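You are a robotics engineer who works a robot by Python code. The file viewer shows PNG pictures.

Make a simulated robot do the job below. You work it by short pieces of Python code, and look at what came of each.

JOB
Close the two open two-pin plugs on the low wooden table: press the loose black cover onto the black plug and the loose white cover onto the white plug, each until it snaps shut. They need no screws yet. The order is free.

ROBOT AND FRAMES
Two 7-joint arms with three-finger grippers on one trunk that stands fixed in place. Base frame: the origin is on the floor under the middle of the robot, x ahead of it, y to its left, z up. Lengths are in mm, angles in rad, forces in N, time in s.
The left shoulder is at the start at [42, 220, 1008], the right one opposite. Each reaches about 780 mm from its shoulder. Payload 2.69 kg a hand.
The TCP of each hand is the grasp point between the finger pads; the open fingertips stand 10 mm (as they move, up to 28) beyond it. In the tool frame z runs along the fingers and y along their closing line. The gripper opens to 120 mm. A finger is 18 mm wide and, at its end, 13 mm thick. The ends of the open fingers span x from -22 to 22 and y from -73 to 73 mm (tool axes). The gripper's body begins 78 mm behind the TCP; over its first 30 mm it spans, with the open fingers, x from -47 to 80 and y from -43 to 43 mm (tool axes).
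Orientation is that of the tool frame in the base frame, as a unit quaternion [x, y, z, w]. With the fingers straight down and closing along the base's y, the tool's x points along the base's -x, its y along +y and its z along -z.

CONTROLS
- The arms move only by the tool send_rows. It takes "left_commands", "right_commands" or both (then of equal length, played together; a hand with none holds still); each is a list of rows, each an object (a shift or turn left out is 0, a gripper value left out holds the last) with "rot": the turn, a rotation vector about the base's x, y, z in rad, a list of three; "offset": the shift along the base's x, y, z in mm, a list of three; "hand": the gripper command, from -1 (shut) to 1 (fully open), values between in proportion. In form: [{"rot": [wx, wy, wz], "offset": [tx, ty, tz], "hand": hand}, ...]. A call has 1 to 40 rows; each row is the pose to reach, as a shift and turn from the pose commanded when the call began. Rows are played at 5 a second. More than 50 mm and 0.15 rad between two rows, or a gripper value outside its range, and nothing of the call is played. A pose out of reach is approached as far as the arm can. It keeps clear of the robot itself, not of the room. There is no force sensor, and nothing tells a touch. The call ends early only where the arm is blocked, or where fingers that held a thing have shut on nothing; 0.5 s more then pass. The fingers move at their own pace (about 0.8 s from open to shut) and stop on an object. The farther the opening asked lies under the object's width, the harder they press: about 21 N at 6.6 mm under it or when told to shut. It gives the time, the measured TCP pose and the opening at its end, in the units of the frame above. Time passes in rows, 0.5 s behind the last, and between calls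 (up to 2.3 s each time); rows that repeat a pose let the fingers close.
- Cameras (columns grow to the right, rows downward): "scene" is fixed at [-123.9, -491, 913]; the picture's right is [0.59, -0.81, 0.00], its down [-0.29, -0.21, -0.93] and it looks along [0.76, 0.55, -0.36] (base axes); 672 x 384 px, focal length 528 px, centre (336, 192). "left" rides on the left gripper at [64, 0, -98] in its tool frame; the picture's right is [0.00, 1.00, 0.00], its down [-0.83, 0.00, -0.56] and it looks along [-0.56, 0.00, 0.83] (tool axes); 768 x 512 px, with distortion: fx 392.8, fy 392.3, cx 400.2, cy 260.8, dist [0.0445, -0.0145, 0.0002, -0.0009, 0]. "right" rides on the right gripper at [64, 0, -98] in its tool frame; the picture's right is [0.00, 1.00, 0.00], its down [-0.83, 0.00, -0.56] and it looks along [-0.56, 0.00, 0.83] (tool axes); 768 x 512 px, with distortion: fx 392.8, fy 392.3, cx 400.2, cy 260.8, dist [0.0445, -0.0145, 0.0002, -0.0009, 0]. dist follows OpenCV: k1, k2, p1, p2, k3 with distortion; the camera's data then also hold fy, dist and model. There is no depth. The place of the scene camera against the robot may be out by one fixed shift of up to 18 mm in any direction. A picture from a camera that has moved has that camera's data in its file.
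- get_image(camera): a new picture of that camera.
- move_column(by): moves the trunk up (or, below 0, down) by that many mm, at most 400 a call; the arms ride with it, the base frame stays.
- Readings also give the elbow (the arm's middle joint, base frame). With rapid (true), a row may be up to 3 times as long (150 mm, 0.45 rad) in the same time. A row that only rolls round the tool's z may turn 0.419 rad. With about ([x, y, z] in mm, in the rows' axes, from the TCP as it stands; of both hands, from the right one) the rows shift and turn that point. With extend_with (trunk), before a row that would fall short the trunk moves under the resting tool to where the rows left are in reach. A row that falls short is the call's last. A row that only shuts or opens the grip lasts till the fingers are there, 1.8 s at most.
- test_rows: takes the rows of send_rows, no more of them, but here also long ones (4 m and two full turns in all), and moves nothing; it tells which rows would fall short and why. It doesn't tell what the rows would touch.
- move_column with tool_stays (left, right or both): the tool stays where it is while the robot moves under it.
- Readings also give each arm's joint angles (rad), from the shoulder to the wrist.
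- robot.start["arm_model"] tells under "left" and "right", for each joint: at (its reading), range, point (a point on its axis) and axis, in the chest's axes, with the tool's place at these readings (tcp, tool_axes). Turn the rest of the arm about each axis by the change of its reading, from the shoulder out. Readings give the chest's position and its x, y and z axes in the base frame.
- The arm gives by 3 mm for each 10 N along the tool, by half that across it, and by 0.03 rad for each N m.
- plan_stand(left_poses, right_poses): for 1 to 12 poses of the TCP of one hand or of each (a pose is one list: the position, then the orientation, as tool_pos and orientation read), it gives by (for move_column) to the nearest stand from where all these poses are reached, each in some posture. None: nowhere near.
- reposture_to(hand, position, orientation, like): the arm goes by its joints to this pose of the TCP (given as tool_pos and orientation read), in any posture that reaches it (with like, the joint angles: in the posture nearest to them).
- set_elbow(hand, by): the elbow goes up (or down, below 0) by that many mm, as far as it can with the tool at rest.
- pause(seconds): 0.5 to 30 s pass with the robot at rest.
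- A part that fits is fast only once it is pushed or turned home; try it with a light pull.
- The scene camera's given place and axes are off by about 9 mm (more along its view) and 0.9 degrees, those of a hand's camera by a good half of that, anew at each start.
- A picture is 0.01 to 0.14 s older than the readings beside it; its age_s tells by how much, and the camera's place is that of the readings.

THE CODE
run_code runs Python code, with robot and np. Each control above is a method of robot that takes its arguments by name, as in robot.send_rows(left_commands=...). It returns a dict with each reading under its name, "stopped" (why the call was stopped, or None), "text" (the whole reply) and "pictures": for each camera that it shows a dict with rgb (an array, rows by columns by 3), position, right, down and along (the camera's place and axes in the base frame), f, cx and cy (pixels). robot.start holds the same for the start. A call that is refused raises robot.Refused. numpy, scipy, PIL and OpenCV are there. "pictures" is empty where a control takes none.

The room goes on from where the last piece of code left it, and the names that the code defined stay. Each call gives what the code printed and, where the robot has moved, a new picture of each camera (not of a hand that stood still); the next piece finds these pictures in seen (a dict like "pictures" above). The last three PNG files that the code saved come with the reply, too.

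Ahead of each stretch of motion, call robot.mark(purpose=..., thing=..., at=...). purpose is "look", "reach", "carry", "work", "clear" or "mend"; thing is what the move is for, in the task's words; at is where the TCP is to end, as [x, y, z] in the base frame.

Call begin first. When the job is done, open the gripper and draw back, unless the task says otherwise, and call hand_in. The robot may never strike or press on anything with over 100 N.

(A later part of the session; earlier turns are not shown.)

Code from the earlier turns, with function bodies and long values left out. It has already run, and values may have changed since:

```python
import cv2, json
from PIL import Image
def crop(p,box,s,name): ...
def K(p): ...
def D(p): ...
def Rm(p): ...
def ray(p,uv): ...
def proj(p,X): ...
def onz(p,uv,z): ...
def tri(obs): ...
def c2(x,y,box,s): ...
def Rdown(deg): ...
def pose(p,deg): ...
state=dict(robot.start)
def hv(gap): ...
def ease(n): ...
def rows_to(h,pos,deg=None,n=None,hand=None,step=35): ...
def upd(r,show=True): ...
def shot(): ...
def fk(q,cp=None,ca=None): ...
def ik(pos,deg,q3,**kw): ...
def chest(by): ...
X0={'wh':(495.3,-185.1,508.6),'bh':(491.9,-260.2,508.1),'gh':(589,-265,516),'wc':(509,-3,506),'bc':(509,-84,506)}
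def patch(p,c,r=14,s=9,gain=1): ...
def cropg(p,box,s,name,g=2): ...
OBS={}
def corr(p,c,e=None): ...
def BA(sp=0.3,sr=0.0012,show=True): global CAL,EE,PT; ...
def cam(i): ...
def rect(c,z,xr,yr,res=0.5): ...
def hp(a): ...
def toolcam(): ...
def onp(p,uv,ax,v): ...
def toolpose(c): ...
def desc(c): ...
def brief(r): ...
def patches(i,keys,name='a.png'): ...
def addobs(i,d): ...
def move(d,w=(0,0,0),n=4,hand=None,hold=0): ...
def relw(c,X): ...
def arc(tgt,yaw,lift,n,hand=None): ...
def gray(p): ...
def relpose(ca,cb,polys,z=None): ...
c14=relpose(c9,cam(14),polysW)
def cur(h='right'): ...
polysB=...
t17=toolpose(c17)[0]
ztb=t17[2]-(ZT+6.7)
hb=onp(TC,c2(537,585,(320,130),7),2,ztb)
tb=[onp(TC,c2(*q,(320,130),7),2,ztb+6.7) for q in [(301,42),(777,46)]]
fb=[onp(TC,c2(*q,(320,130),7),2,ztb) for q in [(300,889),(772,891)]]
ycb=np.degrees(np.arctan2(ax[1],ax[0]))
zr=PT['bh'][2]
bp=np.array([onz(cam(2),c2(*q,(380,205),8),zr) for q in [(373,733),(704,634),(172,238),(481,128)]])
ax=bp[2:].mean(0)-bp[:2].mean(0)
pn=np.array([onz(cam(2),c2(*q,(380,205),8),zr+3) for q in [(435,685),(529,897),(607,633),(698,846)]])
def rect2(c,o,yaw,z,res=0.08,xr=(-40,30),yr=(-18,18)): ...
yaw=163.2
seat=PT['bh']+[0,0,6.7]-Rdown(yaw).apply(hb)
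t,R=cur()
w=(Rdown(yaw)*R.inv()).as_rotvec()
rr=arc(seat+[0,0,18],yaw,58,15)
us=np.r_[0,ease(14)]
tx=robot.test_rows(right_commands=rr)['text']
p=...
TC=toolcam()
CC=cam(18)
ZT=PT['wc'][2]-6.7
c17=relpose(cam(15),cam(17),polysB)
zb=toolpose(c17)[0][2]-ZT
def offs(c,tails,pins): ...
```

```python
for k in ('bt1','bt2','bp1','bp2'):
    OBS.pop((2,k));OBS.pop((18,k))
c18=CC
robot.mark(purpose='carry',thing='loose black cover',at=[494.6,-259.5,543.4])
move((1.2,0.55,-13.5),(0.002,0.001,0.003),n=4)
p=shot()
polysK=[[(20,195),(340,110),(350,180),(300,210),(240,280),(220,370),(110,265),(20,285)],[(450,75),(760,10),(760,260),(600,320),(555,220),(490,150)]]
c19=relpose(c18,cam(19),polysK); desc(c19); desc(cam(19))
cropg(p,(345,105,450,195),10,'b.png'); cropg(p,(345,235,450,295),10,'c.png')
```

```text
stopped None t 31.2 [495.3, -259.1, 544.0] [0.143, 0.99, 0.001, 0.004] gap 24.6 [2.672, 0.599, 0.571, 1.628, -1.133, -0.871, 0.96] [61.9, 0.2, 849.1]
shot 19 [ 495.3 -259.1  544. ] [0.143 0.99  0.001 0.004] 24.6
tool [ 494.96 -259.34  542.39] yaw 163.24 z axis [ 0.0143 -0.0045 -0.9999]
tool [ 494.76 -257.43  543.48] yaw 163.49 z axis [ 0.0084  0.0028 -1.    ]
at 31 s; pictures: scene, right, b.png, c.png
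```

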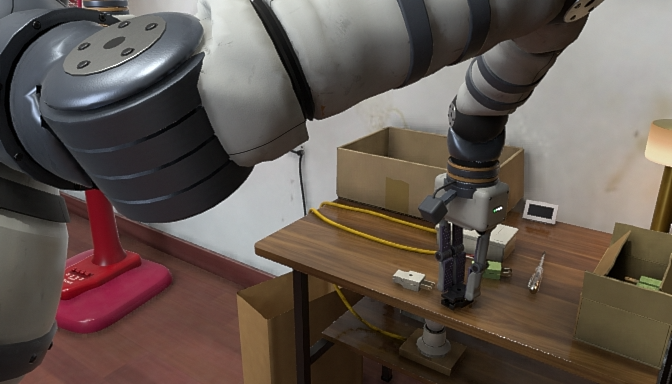

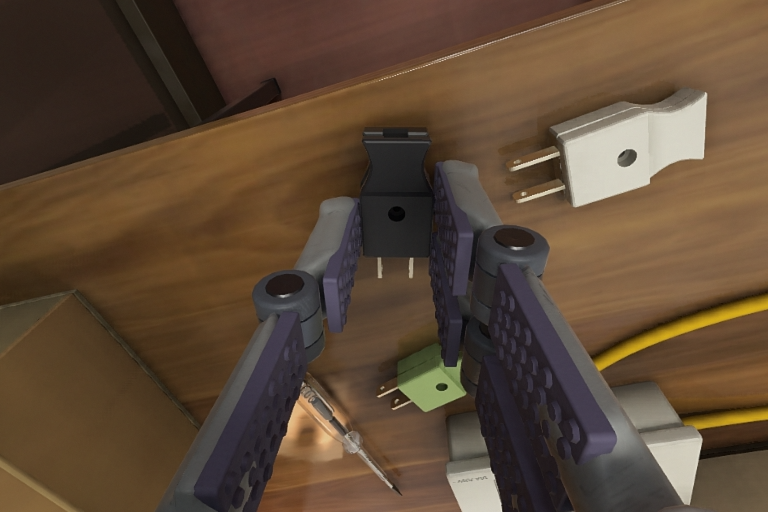

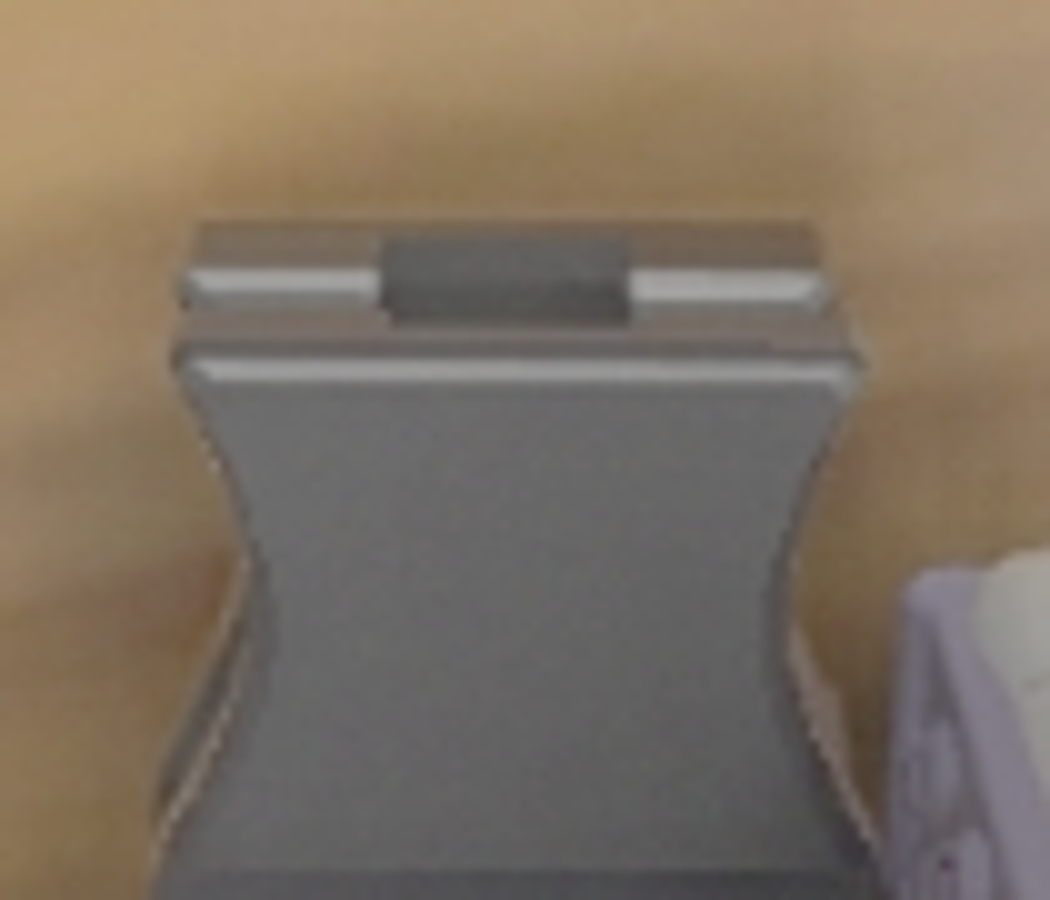

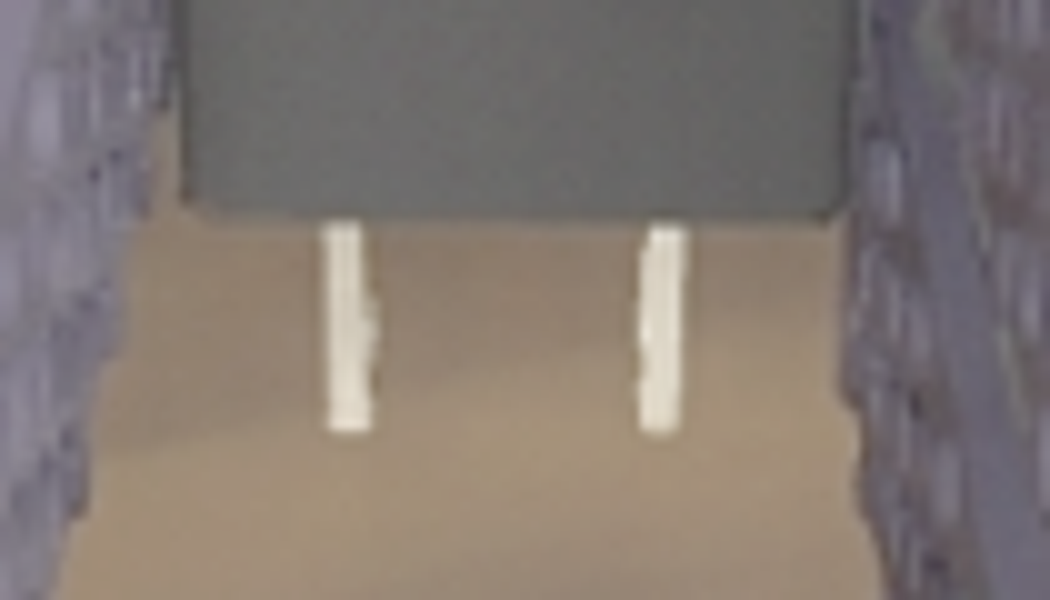

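```python
offs(c19,[(176,268),(835,270)],[(351,436),(660,438)]); offs(cam(19),[(176,268),(835,270)],[(351,436),(660,438)])
robot.mark(purpose='carry',thing='loose black cover',at=[494.4,-259.6,539.5])
brief(robot.send_rows(right_commands=[{'offset':[-0.5,-0.25,z],'rot':[0,0.004,0]} for z in (-1.2,-2.7,-4.0)]))
p=shot(); c20=relpose(c19,cam(20),polysK); desc(c20); cropg(p,(345,115,450,295),6,'a.png')
```

```text
tail diff [-0.8  -0.2  -2.23] at tcp [-0.81 -0.22 -2.23] yaw -0.05
tail diff [-0.46 -0.29 -3.53] at tcp [-0.46 -0.3  -3.53] yaw -0.01
stopped None t 32.3 [494.3, -258.2, 542.0] [0.144, 0.99, 0.002, -0.002] gap 24.6 [2.642, 0.611, 0.597, 1.613, -1.145, -0.892, 0.956] [59.8, 0.6, 850.0]
shot 20 [ 494.3 -258.2  542. ] [ 0.144  0.99   0.002 -0.002] 24.6
tool [ 494.01 -259.56  539.64] yaw 163.26 z axis [ 0.0033 -0.0031 -1.    ]
at 32 s; pictures: scene, a.png
```

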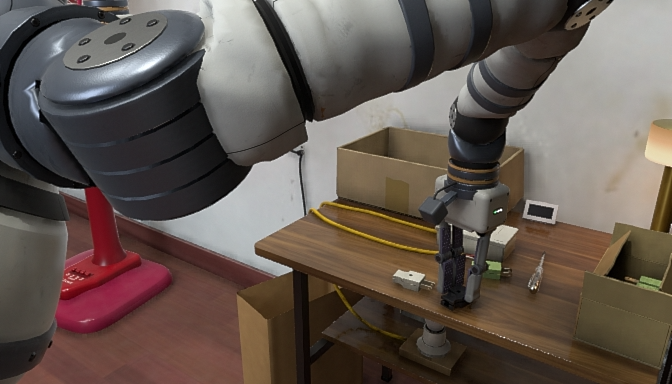

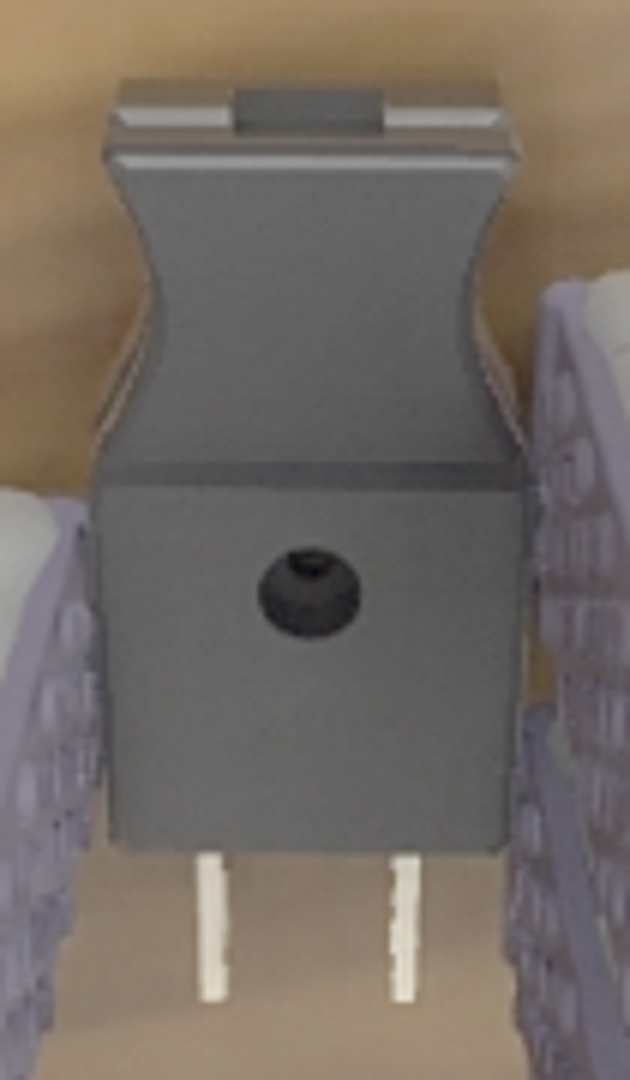

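```python
robot.mark(purpose='work',thing='loose black cover',at=[494.2,-259.6,539])
move((-0.2,0,-9),n=6)
p=shot(); c21=relpose(c19,cam(21),polysK); desc(c21); cropg(p,(345,115,450,295),6,'a.png')
```

```text
stopped None t 33.5 [494.8, -258.3, 538.6] [0.144, 0.99, 0.001, -0.002] gap 24.6 [2.635, 0.606, 0.595, 1.606, -1.143, -0.887, 0.955] [59.7, 1.1, 851.4]
shot 21 [ 494.8 -258.3  538.6] [ 0.144  0.99   0.001 -0.002] 24.6
tool [ 494.22 -259.36  537.24] yaw 163.21 z axis [ 0.0027 -0.0055 -1.    ]
at 34 s; pictures: scene, a.png
```

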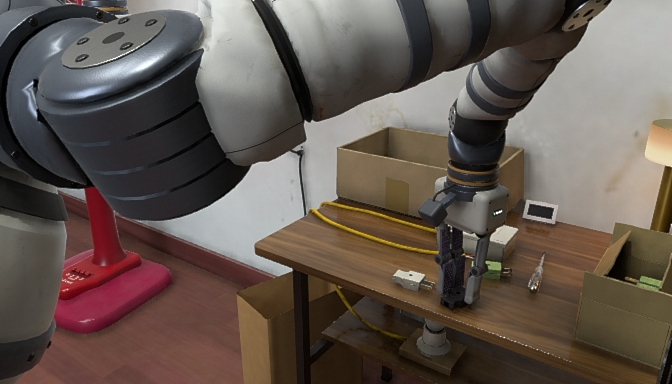

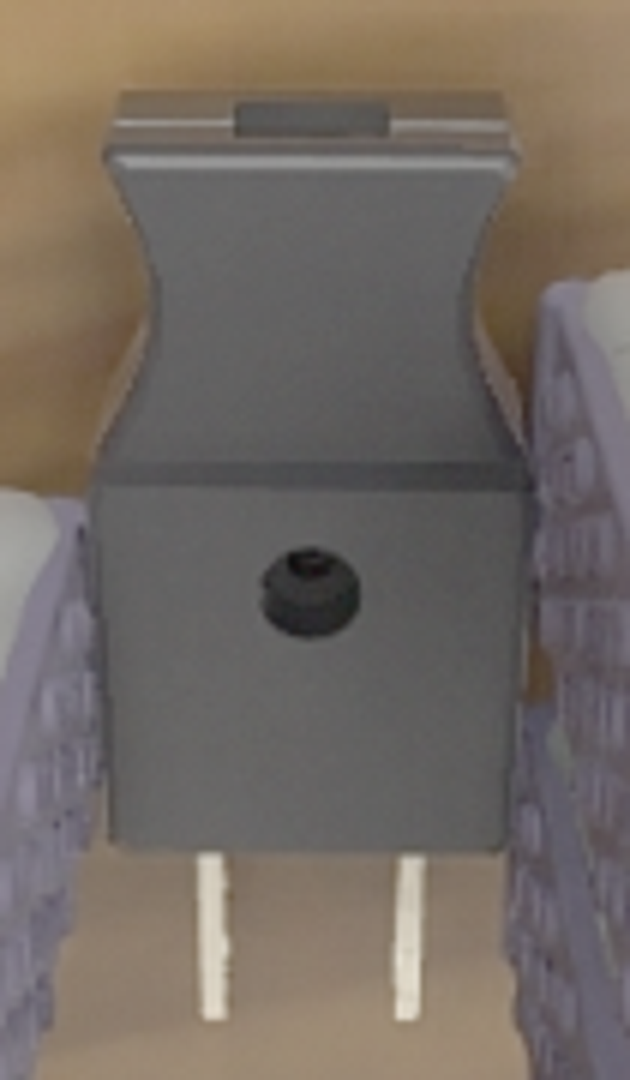

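```python
robot.mark(purpose='work',thing='black cover on the black plug',at=[494.2,-259.4,544.5])
move((0,0,14),n=4)
p=shot(); c22=relpose(c19,cam(22),polysK); desc(c22); cropg(p,(345,115,450,295),6,'a.png')
cropg(robot.get_image(camera='scene')['pictures']['scene'],(425,270,495,320),14,'b.png')
```

```text
stopped None t 34.7 [493.8, -258.1, 545.8] [0.144, 0.99, 0.002, -0.002] gap 24.6 [2.66, 0.613, 0.59, 1.621, -1.136, -0.894, 0.955] [59.0, 0.8, 849.5]
shot 22 [ 493.8 -258.1  545.8] [ 0.144  0.99   0.002 -0.002] 24.6
tool [ 493.03 -259.92  543.73] yaw 163.28 z axis [ 0.004  -0.0013 -1.    ]
at 35 s; pictures: scene, right, a.png, b.png
```

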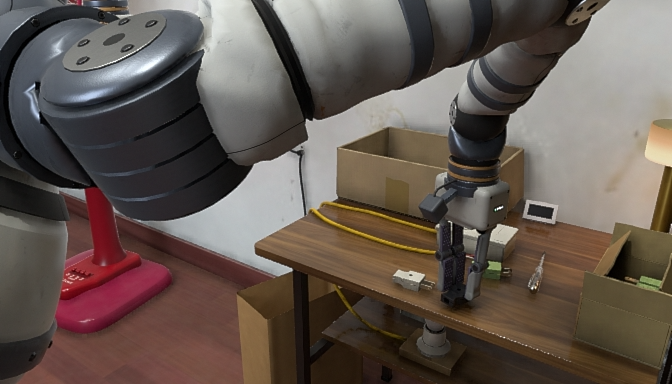

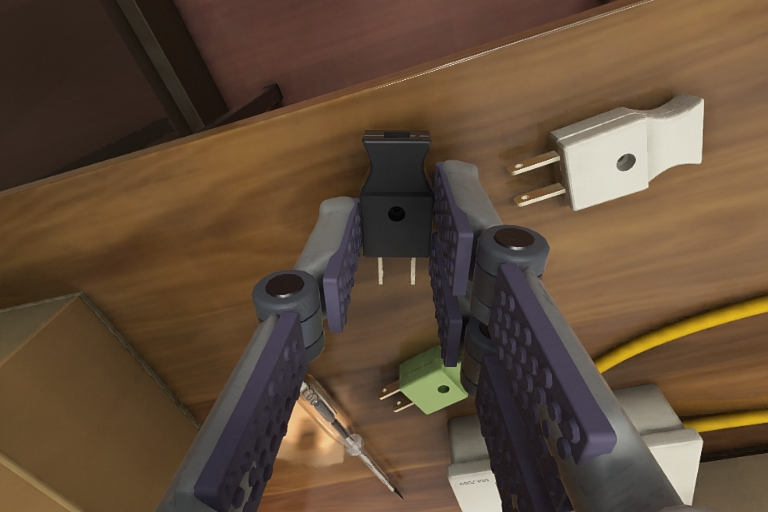

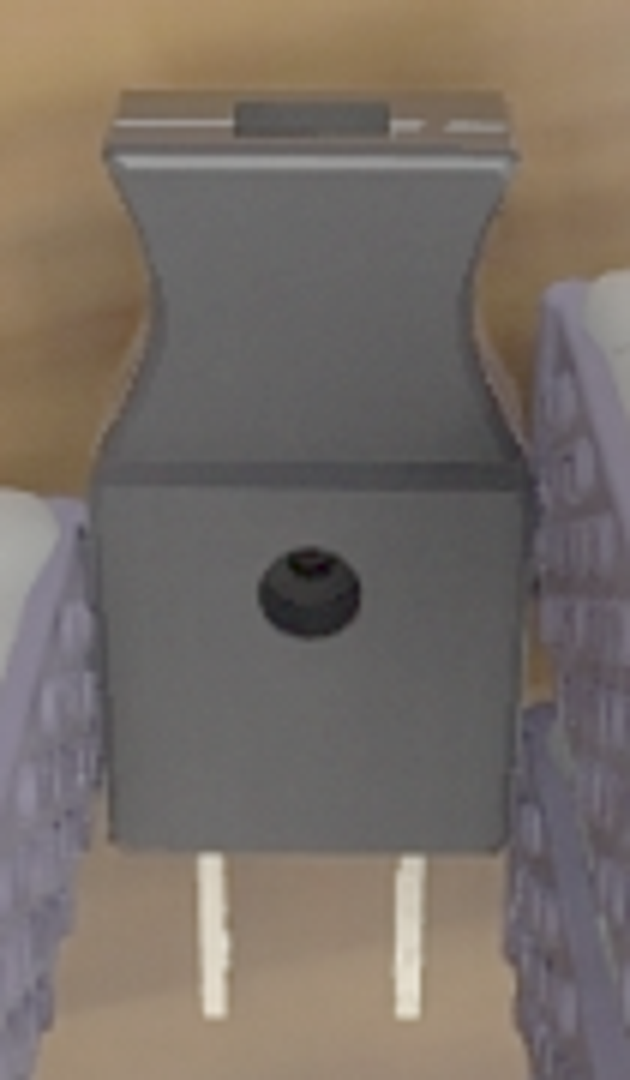

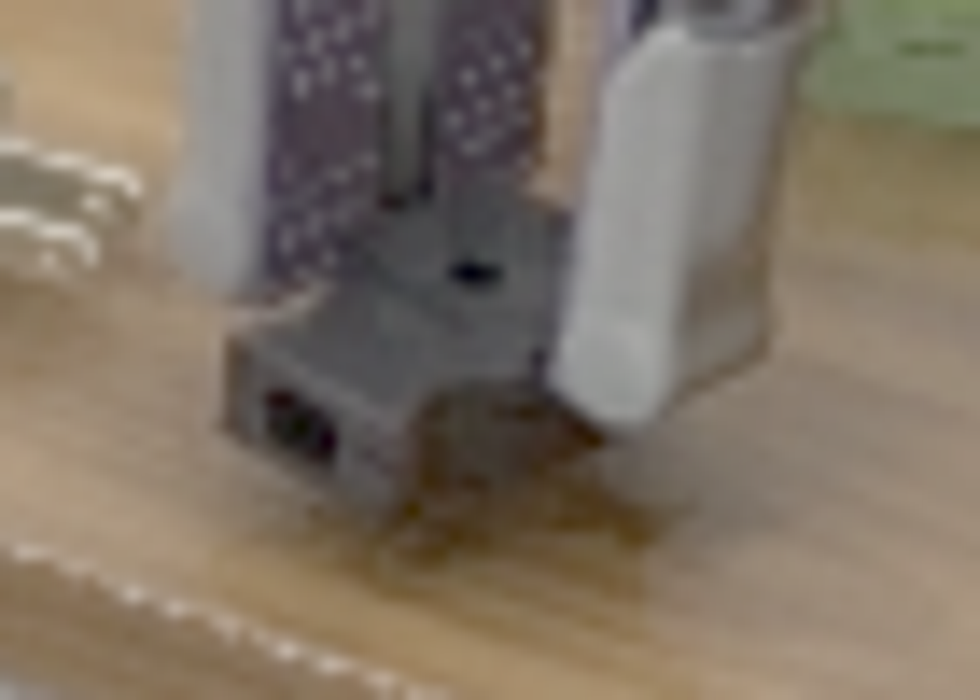

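```python
robot.mark(purpose='carry',thing='black plug',at=[494,-259.4,538.5])
move((0,0,-6.4),n=3)
robot.mark(purpose='clear',thing='black plug',at=[485,-270,640])
brief(robot.send_rows(right_commands=[{'hand':hv(33)}]))
p=shot(); cropg(p,(345,115,450,295),6,'a.png')
rr=[{'offset':[0,0,8]},{'offset':[0,0,22]},{'offset':[-1,-1,40]},{'offset':[-3,-3,60],'hand':1},{'offset':[-6,-6,78],'hand':1},{'offset':[-8,-9,92],'hand':1},{'offset':[-9,-10,101],'hand':1}]
tx=robot.test_rows(right_commands=rr)['text']; print(tx)
if 'every row' in tx and state['right_finger_gap']>30:
    brief(robot.send_rows(right_commands=rr)); p=shot(); cropg(p,(350,40,600,180),5,'b.png',1.5)
    cropg(robot.get_image(camera='scene')['pictures']['scene'],(380,250,520,320),8,'c.png',1.5)
```

```text
stopped None t 35.7 [494.2, -258.9, 538.6] [0.144, 0.99, 0.002, -0.002] gap 24.6 [2.646, 0.606, 0.586, 1.618, -1.14, -0.88, 0.958] [58.9, 0.8, 849.5]
stopped None t 36.7 [494.0, -259.7, 538.4] [0.144, 0.99, 0.002, -0.002] gap 32.7 [2.644, 0.604, 0.586, 1.616, -1.141, -0.878, 0.96] [59.0, 0.8, 849.5]
shot 23 [ 494.  -259.7  538.4] [ 0.144  0.99   0.002 -0.002] 32.7
every row is in reach
stopped None t 38.5 [483.5, -267.9, 638.1] [0.143, 0.99, 0.001, -0.003] gap 119.5 [2.847, 0.742, 0.712, 1.696, -1.124, -1.162, 0.946] [59.2, 0.8, 849.0]
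shot 24 [ 483.5 -267.9  638.1] [ 0.143  0.99   0.001 -0.003] 119.5
at 39 s; pictures: scene, right, a.png, b.png, c.png
```

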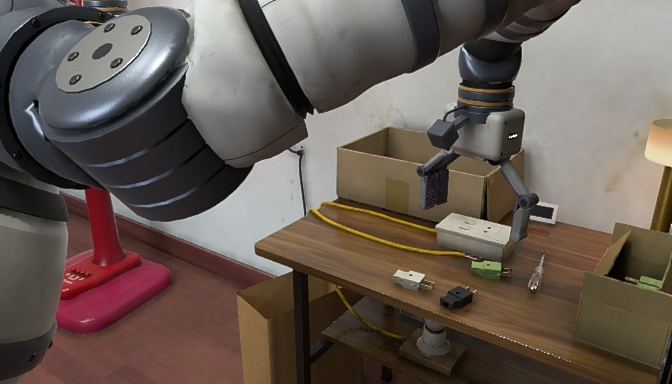

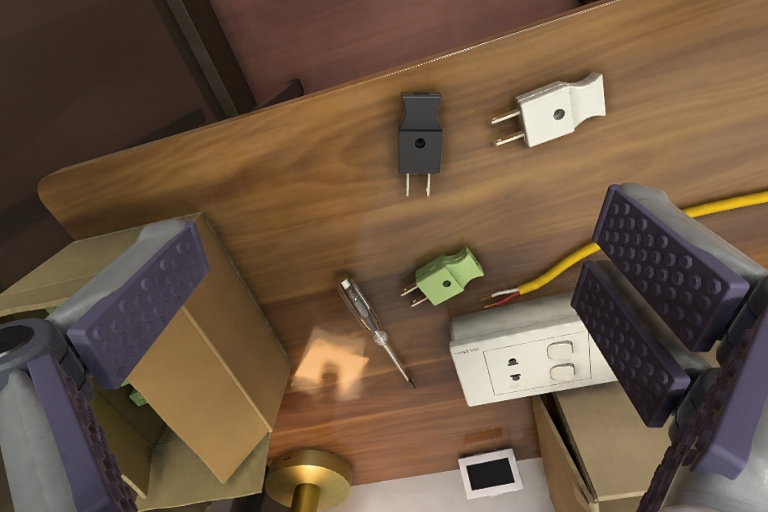

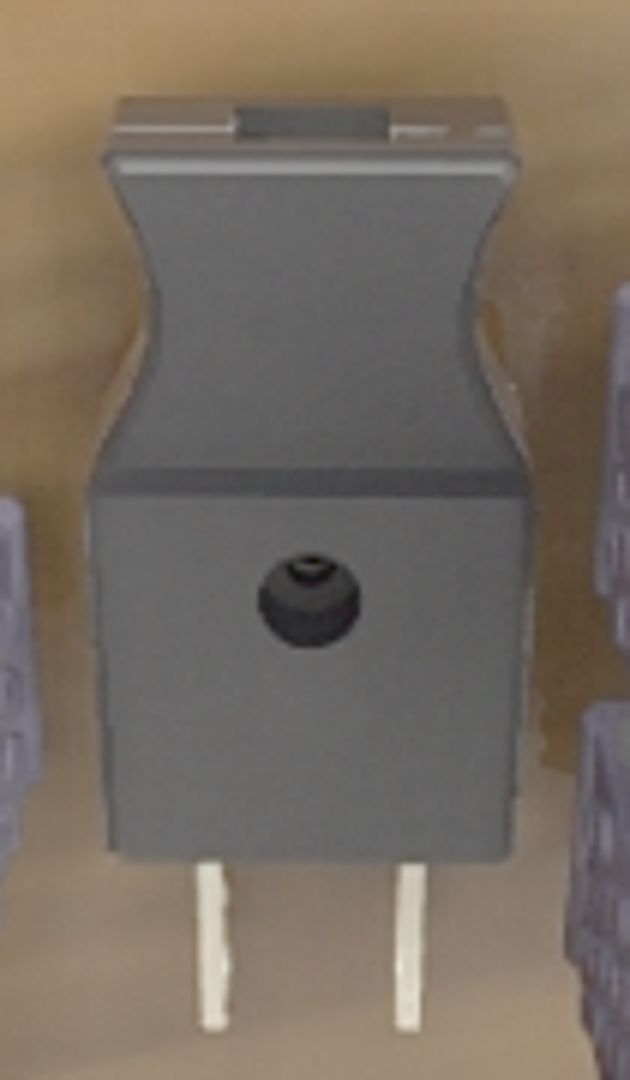

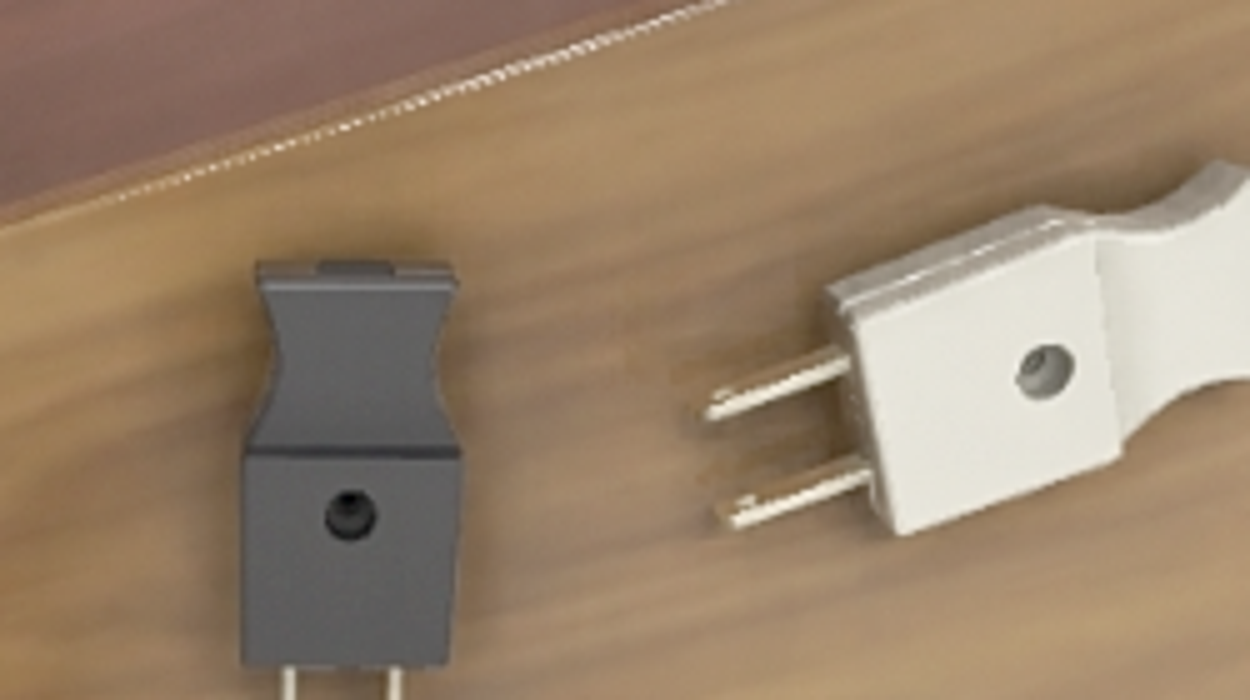

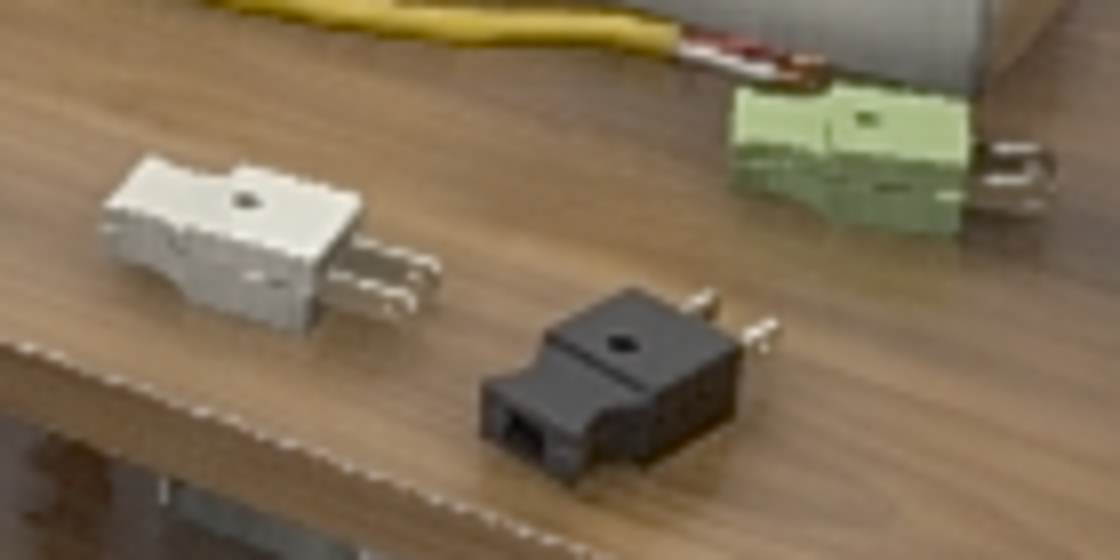

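Request:
hand_in()

```text
Handed in.
```

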